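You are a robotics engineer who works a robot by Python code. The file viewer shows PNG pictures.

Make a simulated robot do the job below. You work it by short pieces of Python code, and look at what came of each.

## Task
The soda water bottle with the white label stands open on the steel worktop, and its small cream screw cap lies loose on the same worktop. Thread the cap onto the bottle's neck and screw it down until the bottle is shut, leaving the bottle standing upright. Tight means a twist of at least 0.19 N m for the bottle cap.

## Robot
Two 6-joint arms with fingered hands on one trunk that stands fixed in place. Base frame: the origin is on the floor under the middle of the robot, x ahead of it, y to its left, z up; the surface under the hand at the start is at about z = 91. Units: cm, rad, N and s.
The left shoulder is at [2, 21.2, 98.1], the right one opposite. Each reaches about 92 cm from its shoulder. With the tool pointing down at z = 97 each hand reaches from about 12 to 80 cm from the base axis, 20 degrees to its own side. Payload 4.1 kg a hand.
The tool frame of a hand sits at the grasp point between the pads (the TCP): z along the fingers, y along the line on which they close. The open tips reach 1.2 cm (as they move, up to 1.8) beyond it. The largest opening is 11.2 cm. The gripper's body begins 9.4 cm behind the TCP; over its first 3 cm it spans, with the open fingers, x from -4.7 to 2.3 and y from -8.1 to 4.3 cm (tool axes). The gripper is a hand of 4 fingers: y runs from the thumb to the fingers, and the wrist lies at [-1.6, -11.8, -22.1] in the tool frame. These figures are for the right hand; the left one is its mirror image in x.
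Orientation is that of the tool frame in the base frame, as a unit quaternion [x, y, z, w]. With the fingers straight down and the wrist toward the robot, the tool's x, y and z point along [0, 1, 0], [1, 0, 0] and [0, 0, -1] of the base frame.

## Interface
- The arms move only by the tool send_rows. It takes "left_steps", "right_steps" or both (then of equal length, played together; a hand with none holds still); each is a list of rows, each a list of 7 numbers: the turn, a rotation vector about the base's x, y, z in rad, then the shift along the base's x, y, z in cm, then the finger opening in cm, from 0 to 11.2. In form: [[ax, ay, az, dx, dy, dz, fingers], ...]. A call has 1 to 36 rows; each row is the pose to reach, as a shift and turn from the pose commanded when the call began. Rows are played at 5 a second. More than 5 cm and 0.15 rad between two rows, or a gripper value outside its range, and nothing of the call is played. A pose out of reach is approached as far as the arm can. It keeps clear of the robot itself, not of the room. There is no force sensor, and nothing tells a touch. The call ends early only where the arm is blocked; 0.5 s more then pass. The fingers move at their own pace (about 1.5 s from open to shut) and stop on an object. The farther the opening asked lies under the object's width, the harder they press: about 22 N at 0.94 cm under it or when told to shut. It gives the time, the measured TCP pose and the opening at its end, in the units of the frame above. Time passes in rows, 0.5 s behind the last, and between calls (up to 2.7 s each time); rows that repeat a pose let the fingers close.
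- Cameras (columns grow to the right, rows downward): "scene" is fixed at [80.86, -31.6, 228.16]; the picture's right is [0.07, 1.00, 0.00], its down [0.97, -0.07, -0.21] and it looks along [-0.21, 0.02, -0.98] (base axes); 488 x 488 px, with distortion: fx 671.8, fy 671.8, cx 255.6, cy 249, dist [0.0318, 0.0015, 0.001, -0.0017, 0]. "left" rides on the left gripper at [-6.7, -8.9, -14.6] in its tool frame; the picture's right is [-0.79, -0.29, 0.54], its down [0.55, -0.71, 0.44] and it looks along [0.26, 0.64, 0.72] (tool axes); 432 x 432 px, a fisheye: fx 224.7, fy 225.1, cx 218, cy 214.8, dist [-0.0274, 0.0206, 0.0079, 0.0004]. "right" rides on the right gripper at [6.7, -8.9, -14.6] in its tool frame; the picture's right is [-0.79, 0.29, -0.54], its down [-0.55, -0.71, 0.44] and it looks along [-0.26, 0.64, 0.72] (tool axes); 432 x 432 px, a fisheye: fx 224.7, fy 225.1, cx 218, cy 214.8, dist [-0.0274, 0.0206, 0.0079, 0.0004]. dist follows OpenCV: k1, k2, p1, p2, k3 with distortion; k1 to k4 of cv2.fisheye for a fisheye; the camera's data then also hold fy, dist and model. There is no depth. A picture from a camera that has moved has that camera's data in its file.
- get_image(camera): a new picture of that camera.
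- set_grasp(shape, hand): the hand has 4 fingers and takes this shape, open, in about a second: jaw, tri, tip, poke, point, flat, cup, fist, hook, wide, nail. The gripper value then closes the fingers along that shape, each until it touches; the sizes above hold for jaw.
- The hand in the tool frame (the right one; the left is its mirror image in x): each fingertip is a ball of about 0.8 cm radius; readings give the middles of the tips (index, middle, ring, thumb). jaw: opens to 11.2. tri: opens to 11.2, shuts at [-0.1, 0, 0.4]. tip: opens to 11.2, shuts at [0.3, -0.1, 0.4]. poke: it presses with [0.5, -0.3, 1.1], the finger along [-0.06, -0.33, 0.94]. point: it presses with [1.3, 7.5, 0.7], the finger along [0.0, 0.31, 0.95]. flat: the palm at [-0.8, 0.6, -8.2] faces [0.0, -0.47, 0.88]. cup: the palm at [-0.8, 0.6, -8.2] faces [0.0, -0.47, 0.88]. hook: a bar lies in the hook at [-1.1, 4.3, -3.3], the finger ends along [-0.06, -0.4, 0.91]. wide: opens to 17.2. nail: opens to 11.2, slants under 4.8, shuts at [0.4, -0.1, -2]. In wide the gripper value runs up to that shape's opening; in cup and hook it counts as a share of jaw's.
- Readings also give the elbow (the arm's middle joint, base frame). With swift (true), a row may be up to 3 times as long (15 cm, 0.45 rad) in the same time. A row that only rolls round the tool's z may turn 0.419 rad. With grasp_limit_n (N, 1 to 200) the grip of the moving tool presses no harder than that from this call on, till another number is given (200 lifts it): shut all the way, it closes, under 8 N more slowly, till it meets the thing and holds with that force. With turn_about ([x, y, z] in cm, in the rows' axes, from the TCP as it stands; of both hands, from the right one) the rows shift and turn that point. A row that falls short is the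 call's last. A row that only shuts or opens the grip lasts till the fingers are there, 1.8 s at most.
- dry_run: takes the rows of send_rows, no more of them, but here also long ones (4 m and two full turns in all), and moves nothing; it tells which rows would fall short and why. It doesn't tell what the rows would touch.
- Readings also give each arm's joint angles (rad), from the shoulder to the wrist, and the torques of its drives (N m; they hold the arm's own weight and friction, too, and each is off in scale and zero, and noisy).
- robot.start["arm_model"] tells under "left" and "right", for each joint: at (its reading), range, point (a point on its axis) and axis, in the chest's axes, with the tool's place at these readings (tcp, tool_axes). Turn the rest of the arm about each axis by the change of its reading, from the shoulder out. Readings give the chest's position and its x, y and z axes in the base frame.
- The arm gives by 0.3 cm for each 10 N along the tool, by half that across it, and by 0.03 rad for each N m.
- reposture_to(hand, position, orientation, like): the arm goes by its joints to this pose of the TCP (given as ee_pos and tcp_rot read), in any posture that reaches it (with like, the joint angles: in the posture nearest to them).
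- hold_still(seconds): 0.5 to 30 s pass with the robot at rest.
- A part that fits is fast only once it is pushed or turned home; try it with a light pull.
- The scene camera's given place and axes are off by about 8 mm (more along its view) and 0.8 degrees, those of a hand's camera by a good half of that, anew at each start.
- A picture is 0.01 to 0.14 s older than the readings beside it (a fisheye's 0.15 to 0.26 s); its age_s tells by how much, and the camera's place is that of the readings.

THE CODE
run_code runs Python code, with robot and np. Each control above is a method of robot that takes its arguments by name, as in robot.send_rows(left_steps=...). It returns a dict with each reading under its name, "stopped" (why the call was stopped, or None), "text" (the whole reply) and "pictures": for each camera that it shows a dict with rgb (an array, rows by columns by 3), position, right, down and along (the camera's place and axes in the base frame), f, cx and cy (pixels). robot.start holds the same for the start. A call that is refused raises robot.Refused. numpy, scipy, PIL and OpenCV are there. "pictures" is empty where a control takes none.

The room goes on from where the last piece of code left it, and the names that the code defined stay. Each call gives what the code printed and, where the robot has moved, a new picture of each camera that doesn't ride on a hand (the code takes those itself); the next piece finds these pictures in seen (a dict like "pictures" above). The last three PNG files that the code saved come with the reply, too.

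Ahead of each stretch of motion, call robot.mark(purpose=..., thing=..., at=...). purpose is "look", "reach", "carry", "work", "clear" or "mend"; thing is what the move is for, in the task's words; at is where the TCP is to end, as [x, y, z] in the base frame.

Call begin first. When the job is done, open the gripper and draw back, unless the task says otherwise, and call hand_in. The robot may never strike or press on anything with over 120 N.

Request:
begin()

```text
The code runs in /workdir/runs/start0.
time_s: 0.0
left_ee_pos: [39.17, 0.92, 120.25]
left_tcp_rot: [0.846, 0.533, -0.001, 0.0]
left_opening: 11.17
left_shape: jaw
left_fingertips: [[-1.23, 6.3, 0.4], [1.11, 6.42, 0.41], [3.38, 6.42, 0.04], [0.03, -6.42, 0.12]]
left_joint angles: [-0.935, 0.168, 0.0, 1.611, -0.539, 1.087, 0.574]
left_joint torques: [-2.37, -5.9, -0.34, -8.65, -0.86, -0.7, 0.02]
left_elbow: [7.64, 26.33, 134.86]
right_ee_pos: [32.57, -37.16, 124.98]
right_tcp_rot: [0.845, 0.534, -0.001, 0.0]
right_opening: 11.15
right_shape: jaw
right_fingertips: [[1.2, 6.3, 0.38], [-1.11, 6.43, 0.47], [-3.4, 6.37, 0.05], [0.03, -6.39, 0.19]]
right_joint angles: [-0.485, -0.274, 0.0, 1.651, -0.796, 1.464, 0.784]
right_joint torques: [-1.01, -0.22, 0.4, -6.82, -1.75, -0.88, 0.02]
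right_elbow: [-3.64, -36.69, 131.42]
chest position: [-0.01, -0.04, 98.04]
chest axes: [[1.0, 0.0, 0.0], [0.0, 1.0, 0.0], [0.0, 0.0, 1.0]]
at 0 s; pictures: scene
```

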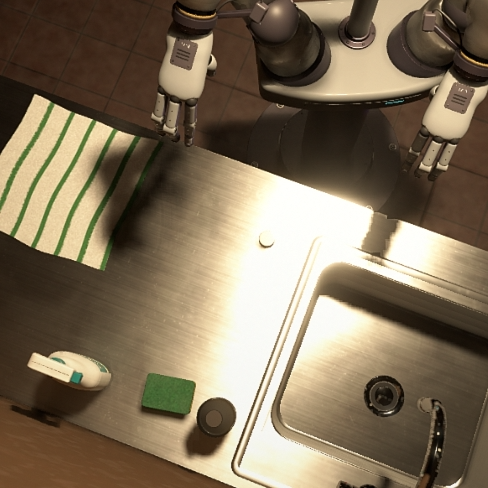

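```python
from PIL import Image
import cv2, json
print(robot.start.keys())
def save(p,name,scale=2,crop=None):
    a=p['rgb']
    im=Image.fromarray(np.asarray(a).astype(np.uint8))
    if crop: im=im.crop(crop)
    im=im.resize((int(im.width*scale),int(im.height*scale)),Image.BICUBIC)
    im.save(name)
s=robot.get_image(camera='scene'); print(s['text']); 
S=s['pictures']['scene']; print({k:v for k,v in S.items() if k!='rgb'})
save(S,'s.png',2.5)
l=robot.get_image(camera='left')['pictures']['left']; r=robot.get_image(camera='right')['pictures']['right']
print({k:v for k,v in l.items() if k!='rgb'});print({k:v for k,v in r.items() if k!='rgb'})
save(l,'l.png',2);save(r,'r.png',2)
print(robot.start['arm_model'])
```

```text
dict_keys(['stopped', 'text', 'time_s', 'left_ee_pos', 'left_tcp_rot', 'left_opening', 'left_shape', 'left_fingertips', 'left_joint angles', 'left_joint torques', 'left_elbow', 'right_ee_pos', 'right_tcp_rot', 'right_opening', 'right_shape', 'right_fingertips', 'right_joint angles', 'right_joint torques', 'right_elbow', 'chest position', 'chest axes', 'pictures', 'arm_model'])
taken
{'position': array([ 80.86, -31.6 , 228.16]), 'right': array([0.0723, 0.9974, 0.    ]), 'down': array([ 0.9749, -0.0707, -0.211 ]), 'along': array([-0.2105,  0.0153, -0.9775]), 'f': 671.8, 'cx': 255.6, 'cy': 249.0, 'fy': 671.8, 'dist': array([ 0.0318,  0.0015,  0.001 , -0.0017,  0.    ]), 'model': 'radial', 'age_s': 0.025}
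{'position': array([ 28.46,  -1.22, 134.95]), 'right': array([-0.6009, -0.5916, -0.5376]), 'down': array([-0.4029,  0.805 , -0.4355]), 'along': array([ 0.6904, -0.045 , -0.722 ]), 'f': 224.7, 'cx': 218.0, 'cy': 214.8, 'fy': 225.1, 'dist': array([-0.0274,  0.0206,  0.0079,  0.0004]), 'model': 'fisheye', 'age_s': 0.225}
{'position': array([ 27.49, -27.24, 139.52]), 'right': array([-0.082 , -0.8386,  0.5384]), 'down': array([-0.8789, -0.1938, -0.4358]), 'along': array([ 0.4699, -0.509 , -0.7212]), 'f': 224.7, 'cx': 218.0, 'cy': 214.8, 'fy': 225.1, 'dist': array([-0.0274,  0.0206,  0.0079,  0.0004]), 'model': 'fisheye', 'age_s': 0.221}
{'left': {'at': [-0.93585, 0.16738, 0.0, 1.61042, -0.53878, 1.08717, 0.57369], 'range': [[-2.25147, 2.25147], [-1.46608, 2.05949], [0.0, 0.0], [0.03491, 2.56563], [-2.86234, 2.86234], [-2.00713, 2.00713], [-3.00197, 3.00197]], 'point': [[2.0, 15.66, -15.14], [2.0, 21.19, 0.0], [3.1, 23.56, 10.86], [7.8, 26.17, 36.61], [13.46, 19.55, 40.85], [29.26, 7.64, 44.36], [33.06, 5.81, 38.78]], 'axis': [[0.0, 0.3429, 0.9394], [0.8051, 0.5572, -0.2034], [0.0, 0.0, 0.0], [0.8051, 0.5572, -0.2034], [-0.5806, 0.8106, -0.0772], [0.7535, 0.5708, 0.3262], [-0.5431, 0.2608, 0.7982]], 'slides': [False, False, False, False, False, False, False], 'tcp': [39.22, 1.02, 22.24], 'tool_axes': [[0.4318, 0.902, -0.0009], [0.902, -0.4318, 0.0008], [0.0003, -0.0012, -1.0]]}, 'right': {'at': [-0.48573, -0.27384, 0.0, 1.65038, -0.79674, 1.46346, 0.78435], 'range': [[-2.25147, 2.25147], [-1.46608, 2.05949], [0.0, 0.0], [0.03491, 2.56563], [-2.86234, 2.86234], [-2.00713, 2.00713], [-3.00197, 3.00197]], 'point': [[2.0, -15.66, -15.14], [2.0, -21.19, 0.0], [-0.67, -26.2, 9.62], [-3.81, -36.7, 33.54], [3.37, -34.95, 39.81], [21.22, -33.52, 48.93], [25.02, -35.33, 43.34]], 'axis':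 [[0.0, 0.3429, -0.9394], [-0.4669, 0.8307, 0.3032], [0.0, 0.0, 0.0], [-0.4669, 0.8307, 0.3032], [0.8677, 0.3642, 0.3383], [-0.2044, 0.8818, -0.4251], [0.5434, -0.259, -0.7985]], 'slides': [False, False, False, False, False, False, False], 'tcp': [32.6, -37.11, 26.8], 'tool_axes': [[0.4304, 0.9026, 0.0002], [0.9026, -0.4304, 0.0002], [0.0002, 0.0001, -1.0]]}}
at 0 s; pictures: s.png, l.png, r.png
```

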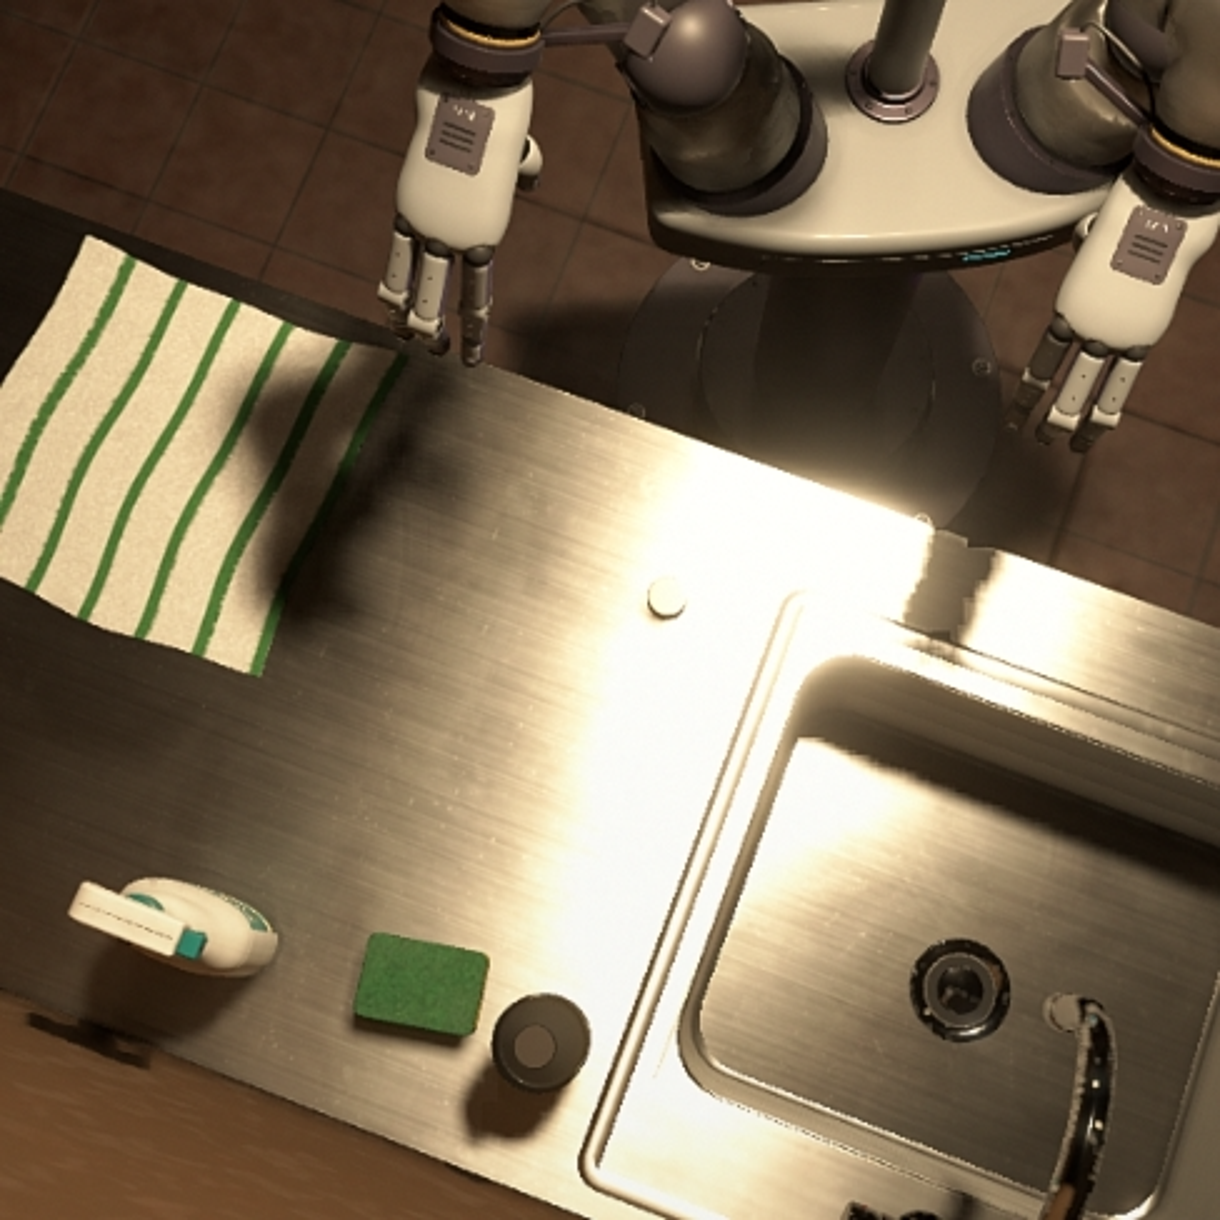

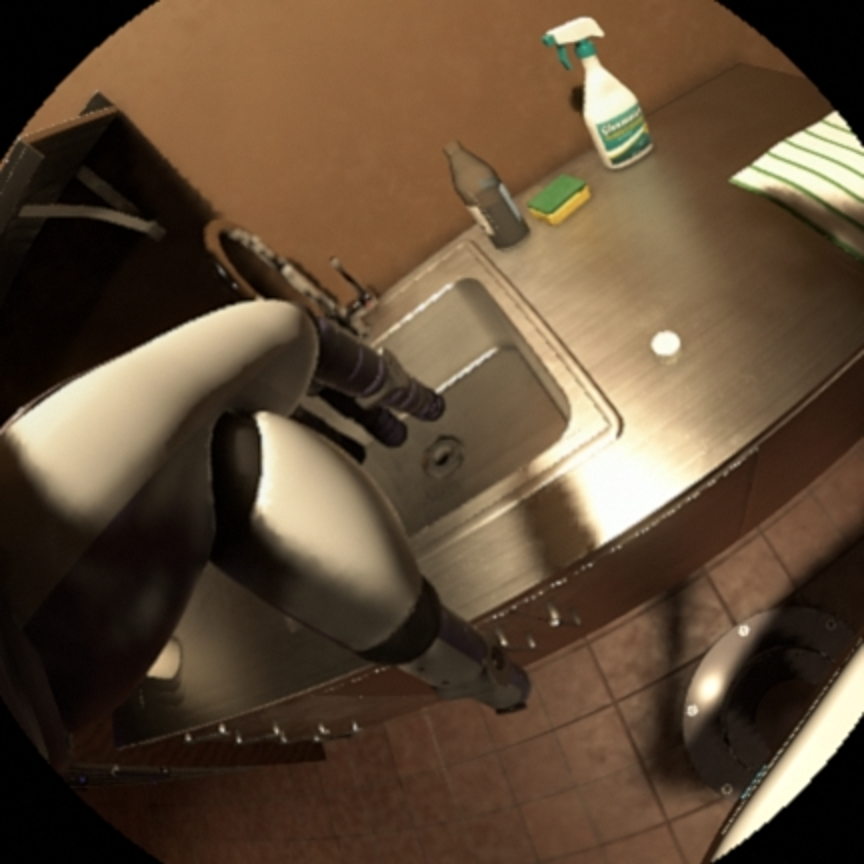

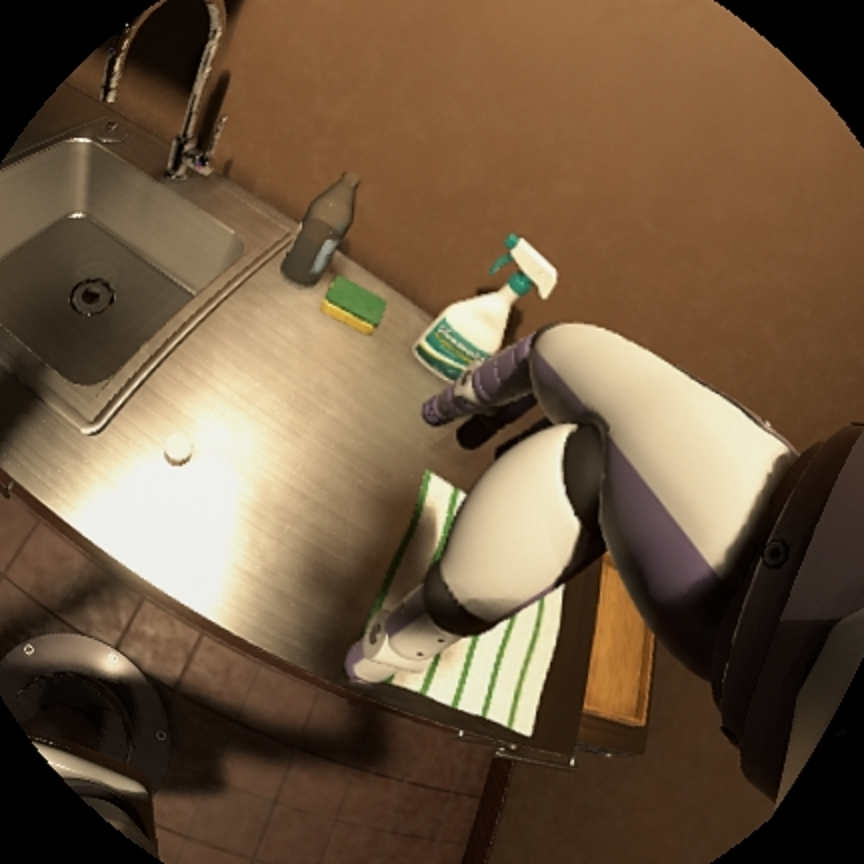

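```python
from scipy.spatial.transform import Rotation as Rot
from scipy.optimize import least_squares
def ray(p,u,v):
    K=np.array([[p['f'],0,p['cx']],[0,p.get('fy',p['f']),p['cy']],[0,0,1.]])
    pt=np.array([[[u,v]]],float)
    if p['model']=='fisheye':
        xd=(u-p['cx'])/p['f']; yd=(v-p['cy'])/p['fy']; rd=np.hypot(xd,yd); k=p['dist']
        th=rd
        for i in range(30):
            f=th*(1+k[0]*th**2+k[1]*th**4+k[2]*th**6+k[3]*th**8)-rd
            df=1+3*k[0]*th**2+5*k[1]*th**4+7*k[2]*th**6+9*k[3]*th**8
            th-=f/df
        c=np.array([np.sin(th)*xd/max(rd,1e-9),np.sin(th)*yd/max(rd,1e-9),np.cos(th)])
    else:
        n=cv2.undistortPoints(pt,K,np.array(p['dist']))[0,0]; c=np.array([n[0],n[1],1.])
    d=c[0]*np.array(p['right'])+c[1]*np.array(p['down'])+c[2]*np.array(p['along'])
    return np.array(p['position'],float),d/np.linalg.norm(d)
def proj(p,X):
    X=np.atleast_2d(np.array(X,float))-p['position']
    c=np.stack([X@p['right'],X@p['down'],X@p['along']],1)
    if p['model']=='fisheye':
        r=np.hypot(c[:,0],c[:,1]); th=np.arctan2(r,c[:,2]); k=p['dist']
        rd=th*(1+k[0]*th**2+k[1]*th**4+k[2]*th**6+k[3]*th**8)
        return np.stack([p['cx']+p['f']*rd*c[:,0]/r,p['cy']+p['fy']*rd*c[:,1]/r],1)
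    K=np.array([[p['f'],0,p['cx']],[0,p['fy'],p['cy']],[0,0,1.]])
    return cv2.projectPoints(c,np.zeros(3),np.zeros(3),K,np.array(p['dist']))[0][:,0]
def onz(p,u,v,z):
    o,d=ray(p,u,v); return o+d*(z-o[2])/d[2]
def tri(obs):
    A=np.zeros((3,3));b=np.zeros(3);R=[]
    for p,u,v in obs:
        o,d=ray(p,u,v);M=np.eye(3)-np.outer(d,d);A+=M;b+=M@o;R.append((o,M))
    X=np.linalg.solve(A,b)
    return X,[round(float(np.linalg.norm(M@(X-o))),2) for o,M in R]
np.set_printoptions(precision=2,suppress=True)
def crop(p,cx,cy,h,name,scale=None,pts=None):
    a=np.asarray(p['rgb']).astype(np.uint8)
    x0,y0=int(cx-h),int(cy-h)
    im=Image.fromarray(a).crop((x0,y0,x0+2*h,y0+2*h)); sc=scale or 900//(2*h)
    im=np.array(im.resize((2*h*sc,2*h*sc),Image.BICUBIC))
    for g in range((x0//10+1)*10,x0+2*h,10):
        X=int((g-x0+.5)*sc); cv2.line(im,(X,0),(X,8),(0,255,255),1); cv2.putText(im,str(g),(X-12,20),0,0.4,(0,255,255),1)
    for g in range((y0//10+1)*10,y0+2*h,10):
        Y=int((g-y0+.5)*sc); cv2.line(im,(0,Y),(8,Y),(0,255,255),1); cv2.putText(im,str(g),(10,Y+4),0,0.4,(0,255,255),1)
    if pts is not None:
        for q in pts:
            cv2.circle(im,(int((q[0]-x0+.5)*sc),int((q[1]-y0+.5)*sc)),1,(255,0,0),-1)
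    if name: Image.fromarray(im).save(name)
    return im
S0,l0,r0=S,l,r
crop(S,216,417,30,'a.png'); crop(l,243,98,40,'b.png'); crop(r,160,114,40,'c.png')
print(tri([(S,266.5,238.5),(l,332.5,171),(r,88.7,224)]))
print(tri([(S,214,418.3),(l,225,72.5),(r,176,88)]))
```

```text
(array([ 48.9 , -26.68,  91.44]), [0.55, 0.55, 0.82])
(array([ 84.03, -38.76, 110.38]), [0.29, 0.69, 0.82])
at 0 s; pictures: a.png, b.png, c.png
```

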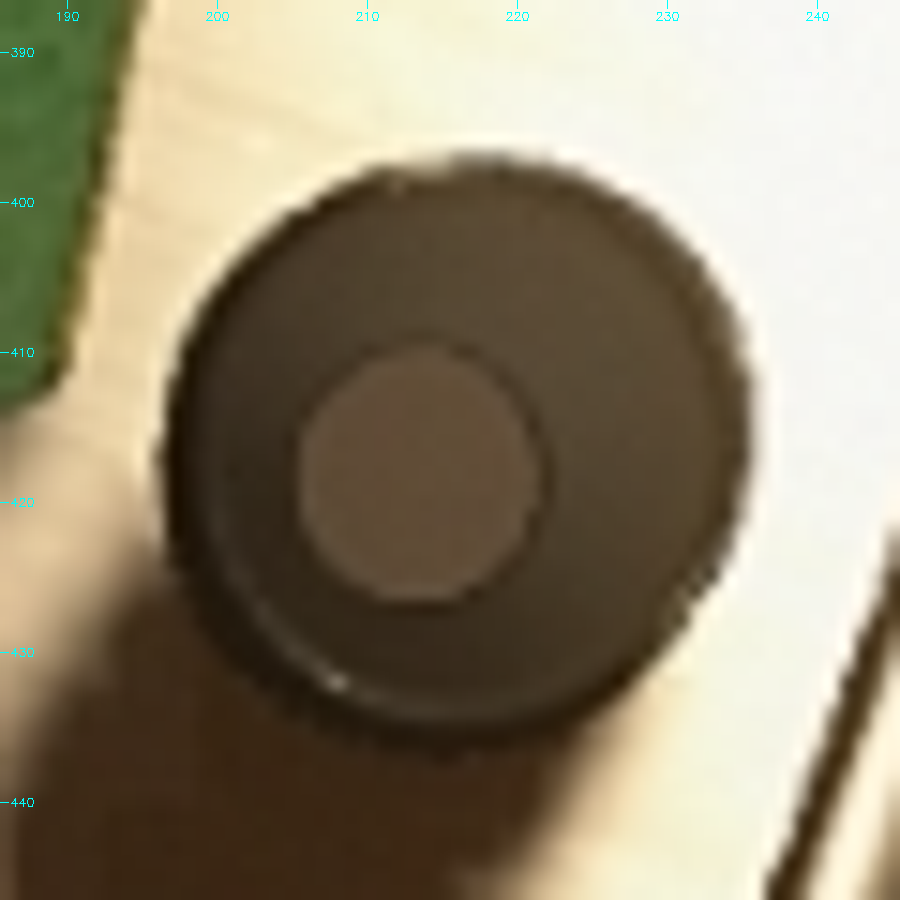

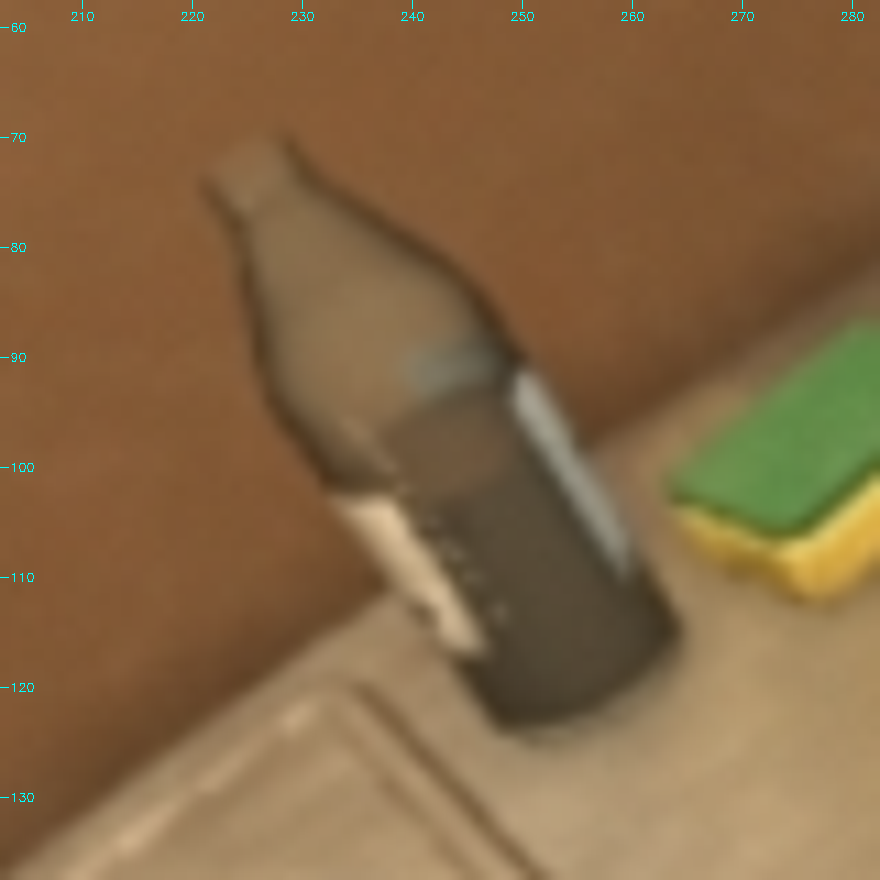

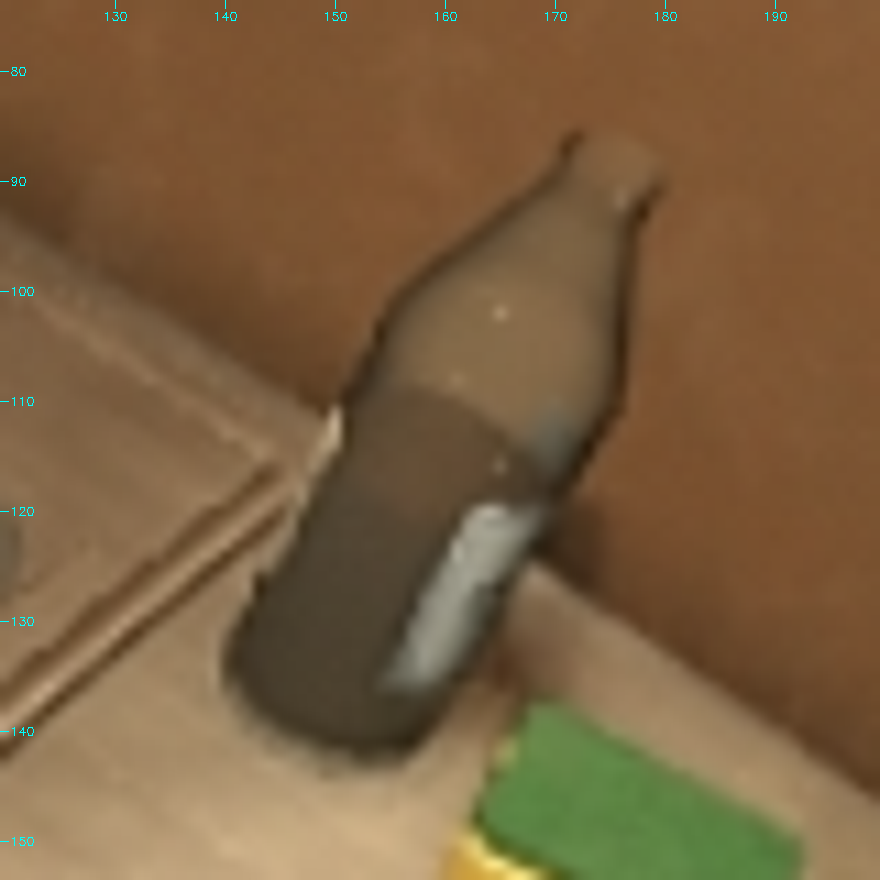

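```python
for nm,(u,v) in dict(edge1=(480,362),edge2=(920,530),edge3=(1219,625),rimFL=(795,592),rimBL=(580,1170),basinFL=(830,655),rimF2=(1219,745),wall1=(0,985),wall2=(590,1219),spongeA=(372,933),spongeB=(490,953),spongeC=(474,1036),spongeD=(354,1016),spray=(275,940),towel1=(260,676),towel2=(408,352),tap=(1100,1020)).items():
    print(nm,onz(S0,u/2.5-.3,v/2.5-.3,91))
AM=robot.start['arm_model']; CH=np.array(robot.start['chest position'])
def fk(h,q,full=False):
    m=AM[h]; R=np.eye(3); t=np.zeros(3); pts=[];axs=[]
    for i in range(7):
        p=np.array(m['point'][i]); a=np.array(m['axis'][i])
        pts.append(R@p+t+CH); axs.append(R@a)
        if np.linalg.norm(a)<.5: continue
        Ri=Rot.from_rotvec(a/np.linalg.norm(a)*(q[i]-m['at'][i])).as_matrix()
        t=t+R@(p-Ri@p); R=R@Ri
    P=R@np.array(m['tcp'])+t+CH; T=R@Rot.from_matrix(np.array(m['tool_axes']).T).as_matrix()
    return (P,T,np.array(pts),np.array(axs)) if full else (P,T)
IDX=[0,1,3,4,5,6]
def ik(h,P,T,q0):
    rg=np.array(AM[h]['range'])[IDX]
    def f(x):
        q=np.zeros(7);q[IDX]=x;p,t=fk(h,q)
        return np.r_[p-P,20*Rot.from_matrix(t@T.T).as_rotvec()]
    s=least_squares(f,np.clip(np.array(q0)[IDX],rg[:,0]+1e-3,rg[:,1]-1e-3),bounds=(rg[:,0],rg[:,1]),max_nfev=60)
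    q=np.zeros(7);q[IDX]=s.x
    return q,np.linalg.norm(s.fun)
def Tdown(yaw):  # yaw: direction of tool y in base (deg)
    a=np.radians(yaw); y=np.array([np.cos(a),np.sin(a),0]); z=np.array([0,0,-1.]); return np.stack([np.cross(y,z),y,z],1)
def Tside(yaw,pitch=0): # tool z heading yaw, x up, pitch down
    a=np.radians(yaw);p=np.radians(pitch); z=np.array([np.cos(a)*np.cos(p),np.sin(a)*np.cos(p),-np.sin(p)]); y=np.array([np.sin(a),-np.cos(a),0]); return np.stack([np.cross(y,z),y,z],1)
qL0=np.array(robot.start['left_joint angles']);qR0=np.array(robot.start['right_joint angles'])
print(fk('left',qL0,True)); 
for P in [(48.9,-26.7,92),(48,-25,111),(44,-20,111),(42,-15,111),(44,-8,111)]:
    print(P)
    for sgn in (1,-1):
        q=qL0.copy()
        for yaw in range(-45,-45+sgn*200,sgn*15):
            q,e=ik('left',np.array(P,float),Tdown(yaw),q)
            if e>.05: break
            print('  ',yaw,q)
```

```text
edge1 [ 27.3  -41.53  91.  ]
edge2 [44.99 -5.23 91.  ]
edge3 [54.95 18.7  91.  ]
rimFL [ 49.59 -16.27  91.  ]
rimBL [ 94.36 -37.21  91.  ]
basinFL [ 55.16 -13.86  91.  ]
rimF2 [64.93 17.23 91.  ]
wall1 [ 76.89 -82.1   91.  ]
wall2 [ 98.   -36.66  91.  ]
spongeA [ 75.09 -52.68  91.  ]
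spongeB [ 77.36 -43.34  91.  ]
spongeC [ 83.68 -44.93  91.  ]
spongeD [ 81.44 -54.33  91.  ]
spray [ 75.06 -60.41  91.  ]
towel1 [ 53.5  -61.12  91.  ]
towel2 [ 25.95 -47.68  91.  ]
tap [86.01  4.62 91.  ]
(array([ 39.24,   1.  , 120.23]), array([[ 0.43,  0.9 , -0.  ],
       [ 0.9 , -0.43, -0.  ],
       [-0.  , -0.  , -1.  ]]), array([[  1.99,  15.62,  82.9 ],
       [  1.99,  21.15,  98.04],
       [  3.1 ,  23.52, 108.9 ],
       [  7.81,  26.12, 134.65],
       [ 13.48,  19.49, 138.88],
       [ 29.29,   7.59, 142.36],
       [ 33.08,   5.77, 136.78]]), array([[ 0.  ,  0.34,  0.94],
       [ 0.8 ,  0.56, -0.2 ],
       [ 0.  ,  0.  ,  0.  ],
       [ 0.8 ,  0.56, -0.2 ],
       [-0.58,  0.81, -0.08],
       [ 0.75,  0.57,  0.33],
       [-0.54,  0.26,  0.8 ]]))
(48.9, -26.7, 92)
   -45 [-0.89  0.98  0.    1.43 -0.65  0.43  0.59]
   -30 [-0.92  0.98  0.    1.48 -0.97  0.52  1.12]
   -15 [-0.96  1.02  0.    1.44 -1.03  0.7   1.41]
   0 [-1.01  1.09  0.    1.31 -0.98  0.91  1.59]
   15 [-1.04  1.19  0.    1.12 -0.9   1.14  1.71]
   30 [-1.06  1.34  0.    0.79 -0.83  1.42  1.78]
   -45 [-0.89  0.98  0.    1.43 -0.65  0.43  0.59]
   -60 [-0.86  1.01  0.    1.26 -0.18  0.51 -0.1 ]
   -75 [-0.82  1.06  0.    1.06  0.11  0.71 -0.59]
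   -90 [-0.78  1.15  0.    0.81  0.25  0.98 -0.91]
   -105 [-0.75  1.34  0.    0.38  0.32  1.35 -1.11]
(48, -25, 111)
   -45 [-0.97  0.91  0.    0.85 -0.33  1.04  0.22]
   -30 [-1.01  0.91  0.    0.91 -0.52  1.07  0.59]
   -15 [-1.05  0.96  0.    0.85 -0.66  1.19  0.88]
   0 [-1.08  1.09  0.    0.62 -0.73  1.42  1.07]
   -45 [-0.97  0.91  0.    0.85 -0.33  1.04  0.22]
   -60 [-0.93  0.96  0.    0.67 -0.12  1.15 -0.15]
(44, -20, 111)
   -45 [-0.98  0.66  0.    1.29 -0.38  0.86  0.32]
   -30 [-1.03  0.67  0.    1.35 -0.59  0.91  0.72]
   -15 [-1.06  0.71  0.    1.32 -0.72  1.04  1.05]
   0 [-1.1   0.78  0.    1.23 -0.78  1.22  1.29]
   15 [-1.12  0.88  0.    1.07 -0.79  1.43  1.48]
   30 [-1.13  1.02  0.    0.79 -0.8   1.68  1.6 ]
   -45 [-0.98  0.66  0.    1.29 -0.38  0.86  0.32]
   -60 [-0.93  0.69  0.    1.17 -0.14  0.92 -0.1 ]
   -75 [-0.88  0.75  0.    1.    0.06  1.08 -0.47]
   -90 [-0.84  0.85  0.    0.76  0.2   1.31 -0.76]
   -105 [-0.81  1.07  0.    0.27  0.31  1.7  -0.94]
(42, -15, 111)
   -45 [-0.96  0.51  0.    1.52 -0.4   0.79  0.34]
   -30 [-1.01  0.51  0.    1.58 -0.63  0.83  0.77]
   -15 [-1.05  0.55  0.    1.57 -0.76  0.97  1.11]
   0 [-1.09  0.61  0.    1.51 -0.81  1.14  1.37]
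   15 [-1.11  0.69  0.    1.39 -0.81  1.34  1.57]
   30 [-1.12  0.79  0.    1.22 -0.79  1.55  1.74]
   45 [-1.12  0.91  0.    1.   -0.76  1.77  1.88]
   -45 [-0.96  0.51  0.    1.52 -0.4   0.79  0.34]
   -60 [-0.91  0.53  0.    1.4  -0.14  0.85 -0.12]
   -75 [-0.86  0.59  0.    1.25  0.07  0.99 -0.51]
   -90 [-0.81  0.67  0.    1.07  0.22  1.2  -0.82]
   -105 [-0.78  0.78  0.    0.84  0.31  1.44 -1.05]
   -120 [-0.76  0.94  0.    0.51  0.38  1.75 -1.22]
(44, -8, 111)
   -45 [-0.85  0.4   0.    1.6  -0.34  0.77  0.18]
   -30 [-0.9   0.4   0.    1.68 -0.6   0.79  0.65]
   -15 [-0.94  0.42  0.    1.7  -0.77  0.9   1.03]
   0 [-0.98  0.47  0.    1.67 -0.85  1.06  1.32]
   15 [-1.02  0.54  0.    1.58 -0.86  1.24  1.55]
   30 [-1.03  0.63  0.    1.46 -0.83  1.44  1.73]
   45 [-1.04  0.73  0.    1.29 -0.79  1.64  1.9 ]
   60 [-1.03  0.84  0.    1.08 -0.75  1.84  2.04]
   -45 [-0.85  0.4   0.    1.6  -0.34  0.77  0.18]
   -60 [-0.79  0.44  0.    1.47 -0.08  0.86 -0.27]
   -75 [-0.74  0.5   0.    1.31  0.11  1.03 -0.65]
   -90 [-0.69  0.59  0.    1.13  0.24  1.24 -0.94]
   -105 [-0.67  0.69  0.    0.93  0.32  1.48 -1.16]
   -120 [-0.66  0.83  0.    0.66  0.37  1.76 -1.33]
at 0 s; pictures: none, as the robot has not moved
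```

```python
def pose(rd,h): return np.array(rd[h+'_ee_pos'],float),Rot.from_quat(rd[h+'_tcp_rot']).as_matrix()
def tips(rd,h):
    P,T=pose(rd,h); return P+np.array(rd[h+'_fingertips'])@T.T
st=robot.start
def avg(cam,n=6):
    ps=[robot.get_image(camera=cam)['pictures'][cam] for i in range(n)]
    p=dict(ps[-1]); p['rgb']=np.mean([np.asarray(q['rgb'],float) for q in ps],0); return p
S0=avg('scene');l0=avg('left');r0=avg('right')
def ball(p,X,r=0.8,n=24):
    d=X-p['position'];D=np.linalg.norm(d);d/=D;a=np.cross(d,[0.1,0.2,1]);a/=np.linalg.norm(a);b=np.cross(d,a)
    return proj(p,[X+r*(np.cos(t)*a+np.sin(t)*b) for t in np.linspace(0,2*np.pi,n,endpoint=False)])
def balls(p,Xs,r=0.8,n=24): return np.vstack([ball(p,X,r,n) for X in Xs])
def gam(p,g=0.6):
    q=dict(p);q['rgb']=255*(np.asarray(p['rgb'],float)/255)**g;return q
a=crop(gam(S0),175,130,28,None,8,balls(S0,tips(st,'right')));b=crop(gam(S0),425,168,28,None,8,balls(S0,tips(st,'left')))
c=crop(gam(l0),208,208,28,None,8,balls(l0,tips(st,'left')));d=crop(gam(l0),252,342,28,None,8,balls(l0,tips(st,'left')))
e=crop(gam(r0),225,210,28,None,8,balls(r0,tips(st,'right')));f=crop(gam(r0),186,330,28,None,8,balls(r0,tips(st,'right')))
Image.fromarray(np.vstack([np.hstack([a,c,e]),np.hstack([b,d,f])])).save('a.png')
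a=crop(S0,266,239,14,None,16);b=crop(l0,332,172,14,None,16);c=crop(r0,89,225,14,None,16)
Image.fromarray(np.hstack([a,b,c])).save('b.png')
```

```text
at 0 s; pictures: a.png, b.png
```

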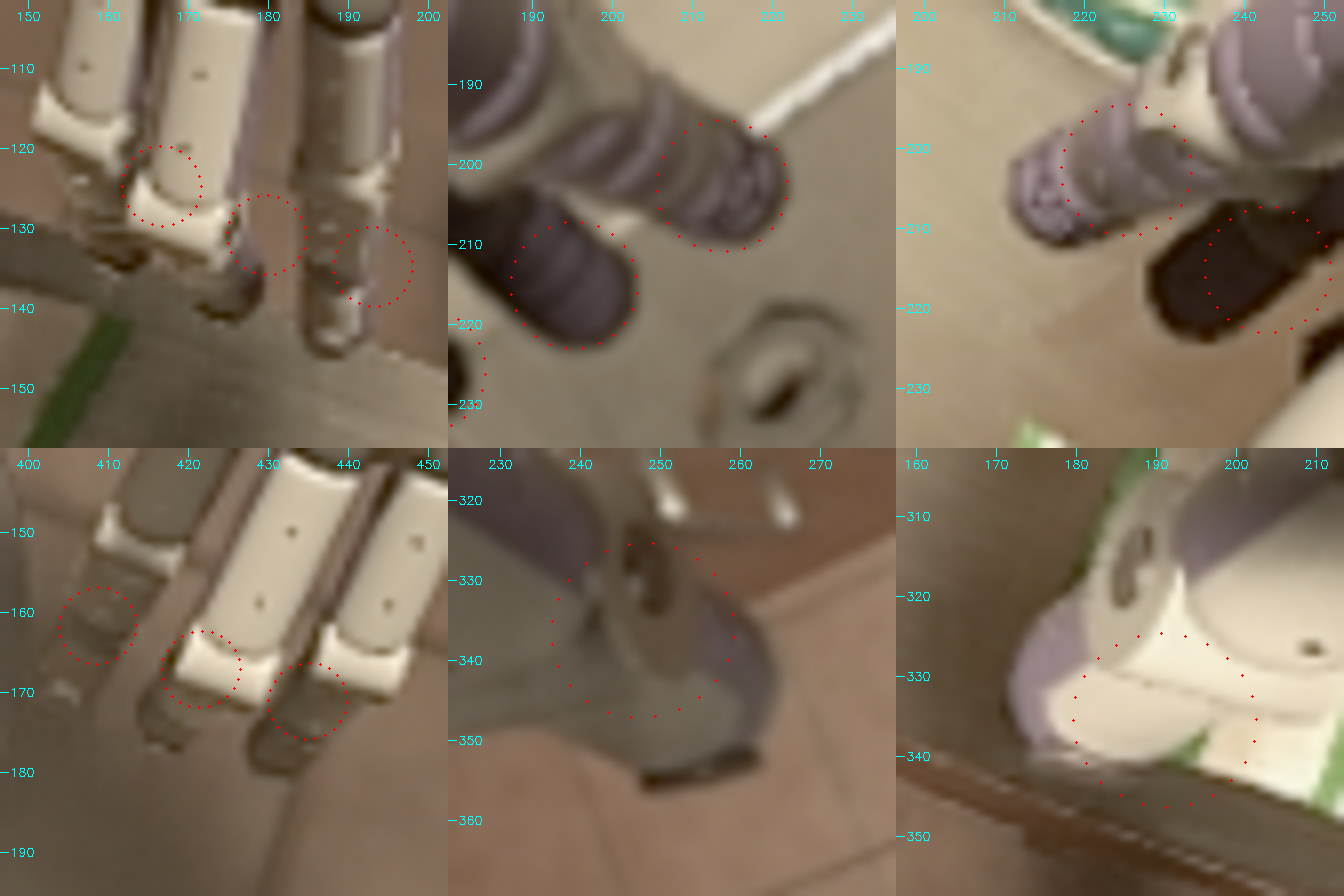

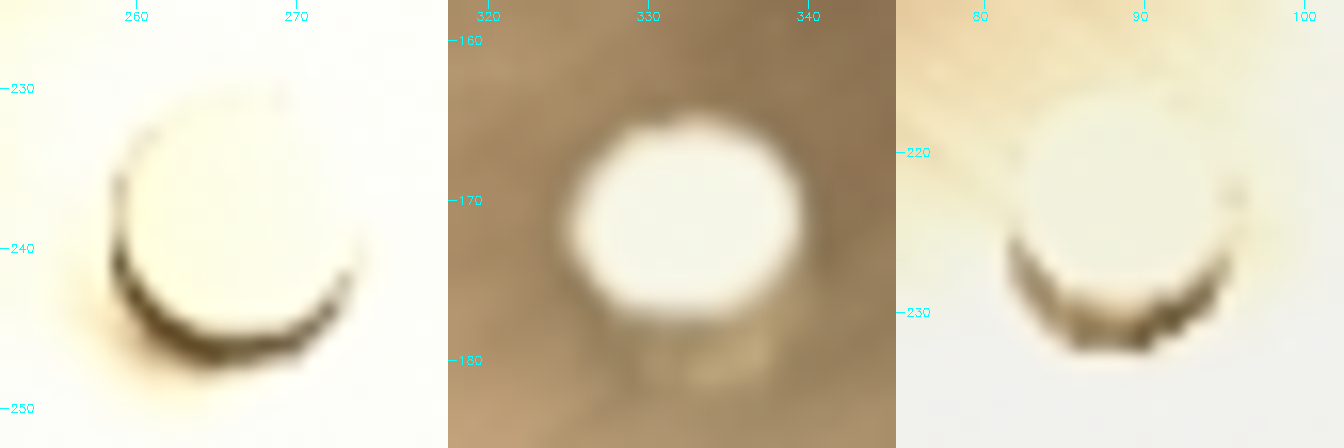

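```python
def pair(name,specs,h=18,sc=12,g=0.8):
    ims=[crop(gam(p,g),u,v,h,None,sc) for p,u,v in specs]
    rows=[np.hstack(ims[i:i+3]+[np.zeros_like(ims[0])]*(3-len(ims[i:i+3]))) for i in range(0,len(ims),3)]
    Image.fromarray(np.vstack(rows)).save(name)
pair('a.png',[(S0,169,394),(l0,279,99),(r0,177,153),(S0,384,396),(l0,222,229),(r0,46,148)],h=30,sc=8)
pair('b.png',[(S0,104,266),(l0,370,90),(r0,215,240),(S0,318,240),(l0,307,212),(r0,47,213)],h=18,sc=12)
```

```text
at 0 s; pictures: a.png, b.png
```

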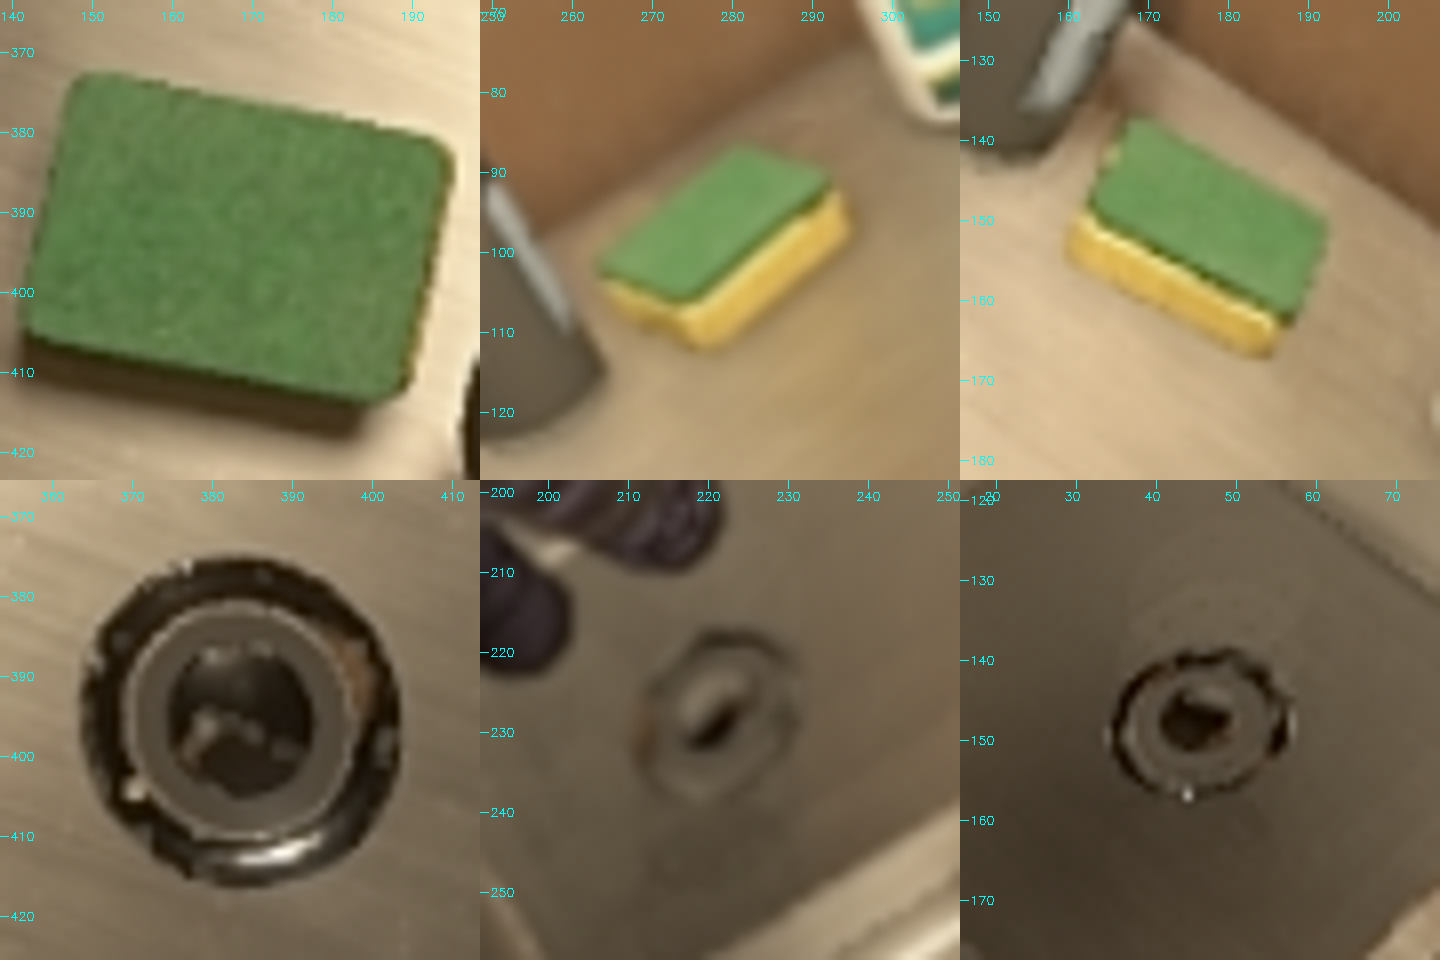

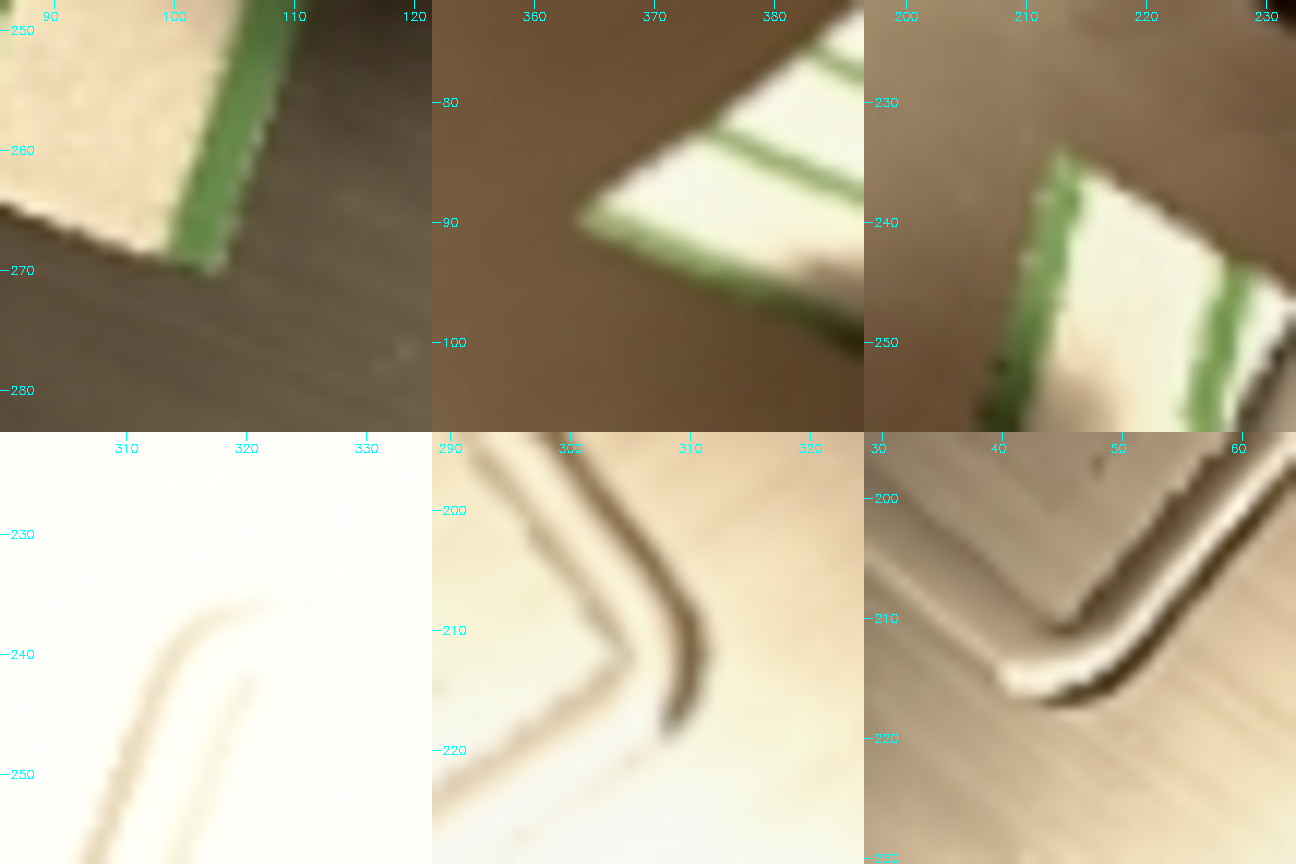

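```python
CAL={c:np.zeros(6) for c in ('scene','left','right')}
def corr(p,cam,x=None):
    x=CAL[cam] if x is None else x
    B=np.stack([p['right'],p['down'],p['along']],1); B=Rot.from_matrix(B).as_matrix()
    q=dict(p); q['position']=np.array(p['position'])+B@x[:3]; B2=B@Rot.from_rotvec(x[3:]).as_matrix()
    q['right'],q['down'],q['along']=B2.T; return q
PIC={'S0':(S0,'scene'),'l0':(l0,'left'),'r0':(r0,'right')}
OBS=[ # pic, point, u, v, sigma
('S0','cap',266.3,238.0,.5),('l0','cap',332.0,170.5,.7),('r0','cap',88.4,222.7,.7),
('S0','top',213.5,418.1,.4),('l0','top',224.8,72.3,.8),('r0','top',175.6,87.8,.8),
('S0','spg',168.2,393.1,.5),('l0','spg',277.8,95.8,.7),('r0','spg',177.3,149.3,.7),
('S0','drain',383.5,395.6,.5),('l0','drain',221.2,228.3,.7),('r0','drain',45.6,148.2,.7),
('S0','tow',104,270.8,.6),('l0','tow',362.8,90.2,.8),('r0','tow',212.3,233.3,.8),
('l0','rim',305.5,212.3,.8),('r0','rim',45.3,211,.8),('S0','rim',320.5,241.5,1.5)]
tR,tL=tips(st,'right'),tips(st,'left')
KN=[('S0',tR[0],188,140.8,1.),('S0',tR[1],174.5,136.8,1.),('S0',tR[2],161,130.8,1.),('S0',tL[0],404,167.5,1.),('S0',tL[1],417.5,172.8,1.),('S0',tL[2],431,176,1.),
('l0',tL[0],213.5,202.3,.8),('l0',tL[1],195.3,215.2,.8),('r0',tR[0],218.5,204,.8),('r0',tR[1],235.5,216.2,.8)]
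PT={}
def ba(verbose=True):
    names=sorted({o[1] for o in OBS}); cams=['scene','left','right']
    X0=[tri([(corr(*PIC[o[0]]),o[2],o[3]) for o in OBS if o[1]==n])[0] for n in names]
    def f(x):
        cal={c:x[6*i:6*i+6] for i,c in enumerate(cams)}; X=x[18:].reshape(-1,3); res=[]
        pc={k:corr(p,c,cal[c]) for k,(p,c) in PIC.items()}
        for k,n,u,v,s in OBS: res+=list((proj(pc[k],X[names.index(n)])[0]-[u,v])/s)
        for k,Y,u,v,s in KN: res+=list((proj(pc[k],Y)[0]-[u,v])/s)
        res+=list(cal['scene']/np.array([.6,.6,1.,.01,.01,.01]))
        for c in cams[1:]: res+=list(cal[c]/np.array([.33,.33,.45,.006,.006,.006]))
        return np.array(res)
    s=least_squares(f,np.r_[np.concatenate([CAL[c] for c in cams]),np.ravel(X0)],x_scale='jac')
    sd=np.sqrt(np.diag(np.linalg.inv(s.jac.T@s.jac)))
    for i,c in enumerate(cams): CAL[c]=s.x[6*i:6*i+6]; print(c,CAL[c][:3],np.degrees(CAL[c][3:]),'sd',sd[6*i:6*i+3],np.degrees(sd[6*i+3:6*i+6]))
    for i,n in enumerate(names): PT[n]=s.x[18+3*i:21+3*i]; print(n,PT[n],sd[18+3*i:21+3*i])
    r=s.fun[:2*(len(OBS)+len(KN))].reshape(-1,2); print('rms',np.sqrt((r**2).mean()))
    for o,e in zip(OBS+KN,r):
        if np.abs(e).max()>2: print('  big',o[0],o[1],e*o[4])
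ba()
Sc=corr(S0,'scene')
print('cap dia',np.linalg.norm(onz(Sc,258.8,238,92.3)-onz(Sc,273.9,238,92.3)),'neck',np.linalg.norm(onz(Sc,205.2,418,PT['top'][2])-onz(Sc,221.8,418,PT['top'][2])),'body',np.linalg.norm(onz(Sc,196.3,416,103)-onz(Sc,235.6,416,103)))
for nm,(u,v) in dict(edge1=(480,362),edge2=(920,530),rimFL=(795,592),rimBL=(580,1170),wall1=(0,985),wall2=(590,1219)).items(): print(nm,onz(Sc,u/2.5-.3,v/2.5-.3,91))
for nm,(u,v) in dict(spB=(195,382),spC=(188,414),spA=(148,372),spD=(141,405)).items(): print(nm,onz(Sc,u,v,PT['spg'][2]))
```

```text
scene [-0.02 -0.39  0.61] [0.32 0.4  0.15] sd [0.45 0.5  0.36] [0.26 0.22 0.15]
left [-0.03 -0.01  0.64] [-0.04  0.02 -0.15] sd [0.11 0.11 0.25] [0.24 0.23 0.22]
right [ 0.58 -0.09 -0.72] [-0.02  0.23 -0.04] sd [0.11 0.12 0.26] [0.25 0.22 0.21]
cap [ 48.46 -26.1   93.  ] [0.14 0.13 0.32]
drain [82.01 -1.92 73.29] [0.29 0.22 0.57]
rim [ 49.66 -15.    91.25] [0.22 0.17 0.45]
spg [ 78.09 -47.54  93.83] [0.22 0.19 0.4 ]
top [ 83.06 -38.13 111.11] [0.18 0.15 0.31]
tow [ 52.53 -59.8   91.24] [0.19 0.25 0.42]
rms 0.39311443169295124
cap dia 3.1286566556643347 neck 2.782373472778903 body 7.050861740391574
edge1 [ 26.16 -40.36  91.  ]
edge2 [43.92 -4.18 91.  ]
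rimFL [ 48.49 -15.23  91.  ]
rimBL [ 93.06 -36.3   91.  ]
wall1 [ 75.5  -80.84  91.  ]
wall2 [ 96.68 -35.77  91.  ]
spB [ 76.4  -42.26  93.83]
spC [ 82.32 -43.94  93.83]
spA [ 73.77 -51.29  93.83]
spD [ 79.92 -52.88  93.83]
at 0 s; pictures: none, as the robot has not moved
```

```python
from scipy.interpolate import CubicSpline, PchipInterpolator
from scipy.spatial.transform import Slerp, RotationSpline
CMD={h:[*pose(st,h),11.2] for h in ('left','right')}
LAST={'rd':st}
def ease(n,a=0.3):
    t=np.linspace(0,1,2001); v=np.minimum(1,np.minimum(t,1-t)/a); v=np.sin(v*np.pi/2)**2*0.85+0.15*v
    s=np.cumsum(v); s=(s-s[0])/(s[-1]-s[0]); return np.interp(np.arange(1,n+1)/n,t,s)
def path(h,wps,n,a=0.3,start=None):
    W=[tuple(start or CMD[h])]+[(np.array(p,float),t,o) for p,t,o in wps]
    d=[max(np.linalg.norm(W[i+1][0]-W[i][0])/5,Rot.from_matrix(W[i+1][1]@W[i][1].T).magnitude()/.15,1e-3) for i in range(len(W)-1)]
    k=np.r_[0,np.cumsum(d)];k/=k[-1]; s=np.clip(ease(n,a),0,1)
    Ps=PchipInterpolator(k,np.array([w[0] for w in W]))(s) if len(W)>2 else W[0][0]+s[:,None]*(W[1][0]-W[0][0])
    R0=Rot.from_matrix(W[0][1]); rv=np.array([(Rot.from_matrix(w[1])*R0.inv()).as_rotvec() for w in W])
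    rs=PchipInterpolator(k,rv)(s) if len(W)>2 else s[:,None]*rv[1]
    Ts=(Rot.from_rotvec(rs)*R0).as_matrix()
    Os=np.interp(s,k,[w[2] for w in W])
    return [(Ps[i],Ts[i],Os[i]) for i in range(n)]
def rows(h,pl):
    P0,T0,_=CMD[h]
    return [[*map(float,Rot.from_matrix(T@T0.T).as_rotvec()),*map(float,P-P0),float(o)] for P,T,o in pl]
def steps(h,pl):
    A=[tuple(CMD[h])]+pl
    return max(np.linalg.norm(A[i+1][0]-A[i][0]) for i in range(len(pl))),max(Rot.from_matrix(A[i+1][1]@A[i][1].T).magnitude() for i in range(len(pl)))
def show(rd,hs=('left','right')):
    for h in hs:
        P,T=pose(rd,h); print(h,'P',P,'err',P-CMD[h][0],'rot err',np.degrees(Rot.from_matrix(T@CMD[h][1].T).as_rotvec()),'open',rd[h+'_opening'],'\n   q',rd[h+'_joint angles'],'tq',rd[h+'_joint torques'],'\n   tips',rd[h+'_fingertips'])
def play(left=None,right=None,dry=False,**kw):
    a={}
    if left is not None: a['left_steps']=rows('left',left)
    if right is not None: a['right_steps']=rows('right',right)
    if dry:
        for h,pl in (('left',left),('right',right)):
            if pl is not None: print(h,'max step',steps(h,pl))
        r=robot.dry_run(**a); print(r['text']); return r
    rd=robot.send_rows(**a,**kw); LAST['rd']=rd
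    if rd['stopped']: print('STOPPED',rd['stopped'],rd['text'])
    for h,pl in (('left',left),('right',right)):
        if pl is not None: CMD[h]=list(pl[-1])
    print('t',rd['time_s']); show(rd,[h for h,pl in (('left',left),('right',right)) if pl is not None]); return rd
cap=PT['cap'].copy()
tgt=np.array([cap[0],cap[1],100.])
pl=path('left',[((45,-17,110),Tdown(-20),8),(tgt,Tdown(-15),6.0)],13)
play(left=pl,dry=True)
```

```text
left max step (np.float64(3.91760083196106), 0.02372975658714943)
every row is in reach
left fingertips at the last pose, as now bent (base frame): [[54.3, -28.8, 99.7], [55.0, -26.6, 99.7], [55.6, -24.4, 100.1], [42.3, -24.3, 99.8]]
at 0 s; pictures: scene
```

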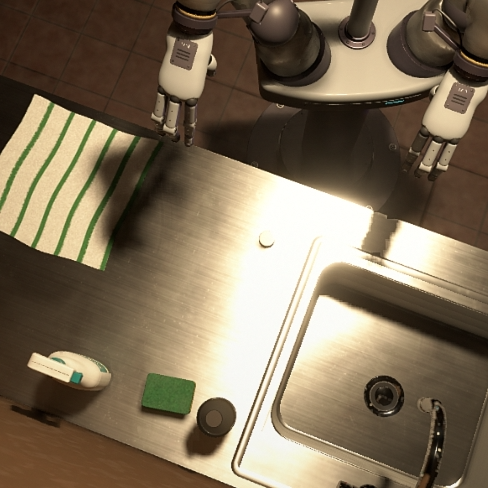

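```python
robot.mark(purpose='reach',thing='screw cap',at=[float(cap[0]),float(cap[1]),92.5])
rd=robot.set_grasp(shape='tri',hand='left'); show(rd,['left'])
rd=play(left=pl)
l1=avg('left');r1=avg('right');rd1=rd
save(l1,'l.png',2);save(r1,'r.png',2)
```

```text
left P [ 39.17   0.92 120.25] err [0. 0. 0.] rot err [0. 0. 0.] open 11.19 
   q [-0.935, 0.168, 0.0, 1.611, -0.539, 1.087, 0.574] tq [-2.14, -6.17, -0.33, -8.81, -0.87, -0.66, 0.01] 
   tips [[-1.23, 6.3, 0.4], [1.11, 6.42, 0.41], [2.76, -1.83, -3.74], [0.03, -6.42, 0.12]]
t 4.0
left P [ 48.53 -26.08 100.18] err [0.07 0.02 0.18] rot err [ 0.16 -0.02  0.05] open 5.9 
   q [-1.007, 0.955, 0.0, 1.264, -0.826, 0.869, 1.166] tq [-3.87, -18.75, -0.27, -9.04, -0.86, -0.25, -0.03] 
   tips [[-0.79, 3.9, 0.45], [1.1, 3.79, 0.44], [2.72, -2.1, -4.45], [-0.03, -3.8, 0.3]]
at 4 s; pictures: scene, l.png, r.png
```

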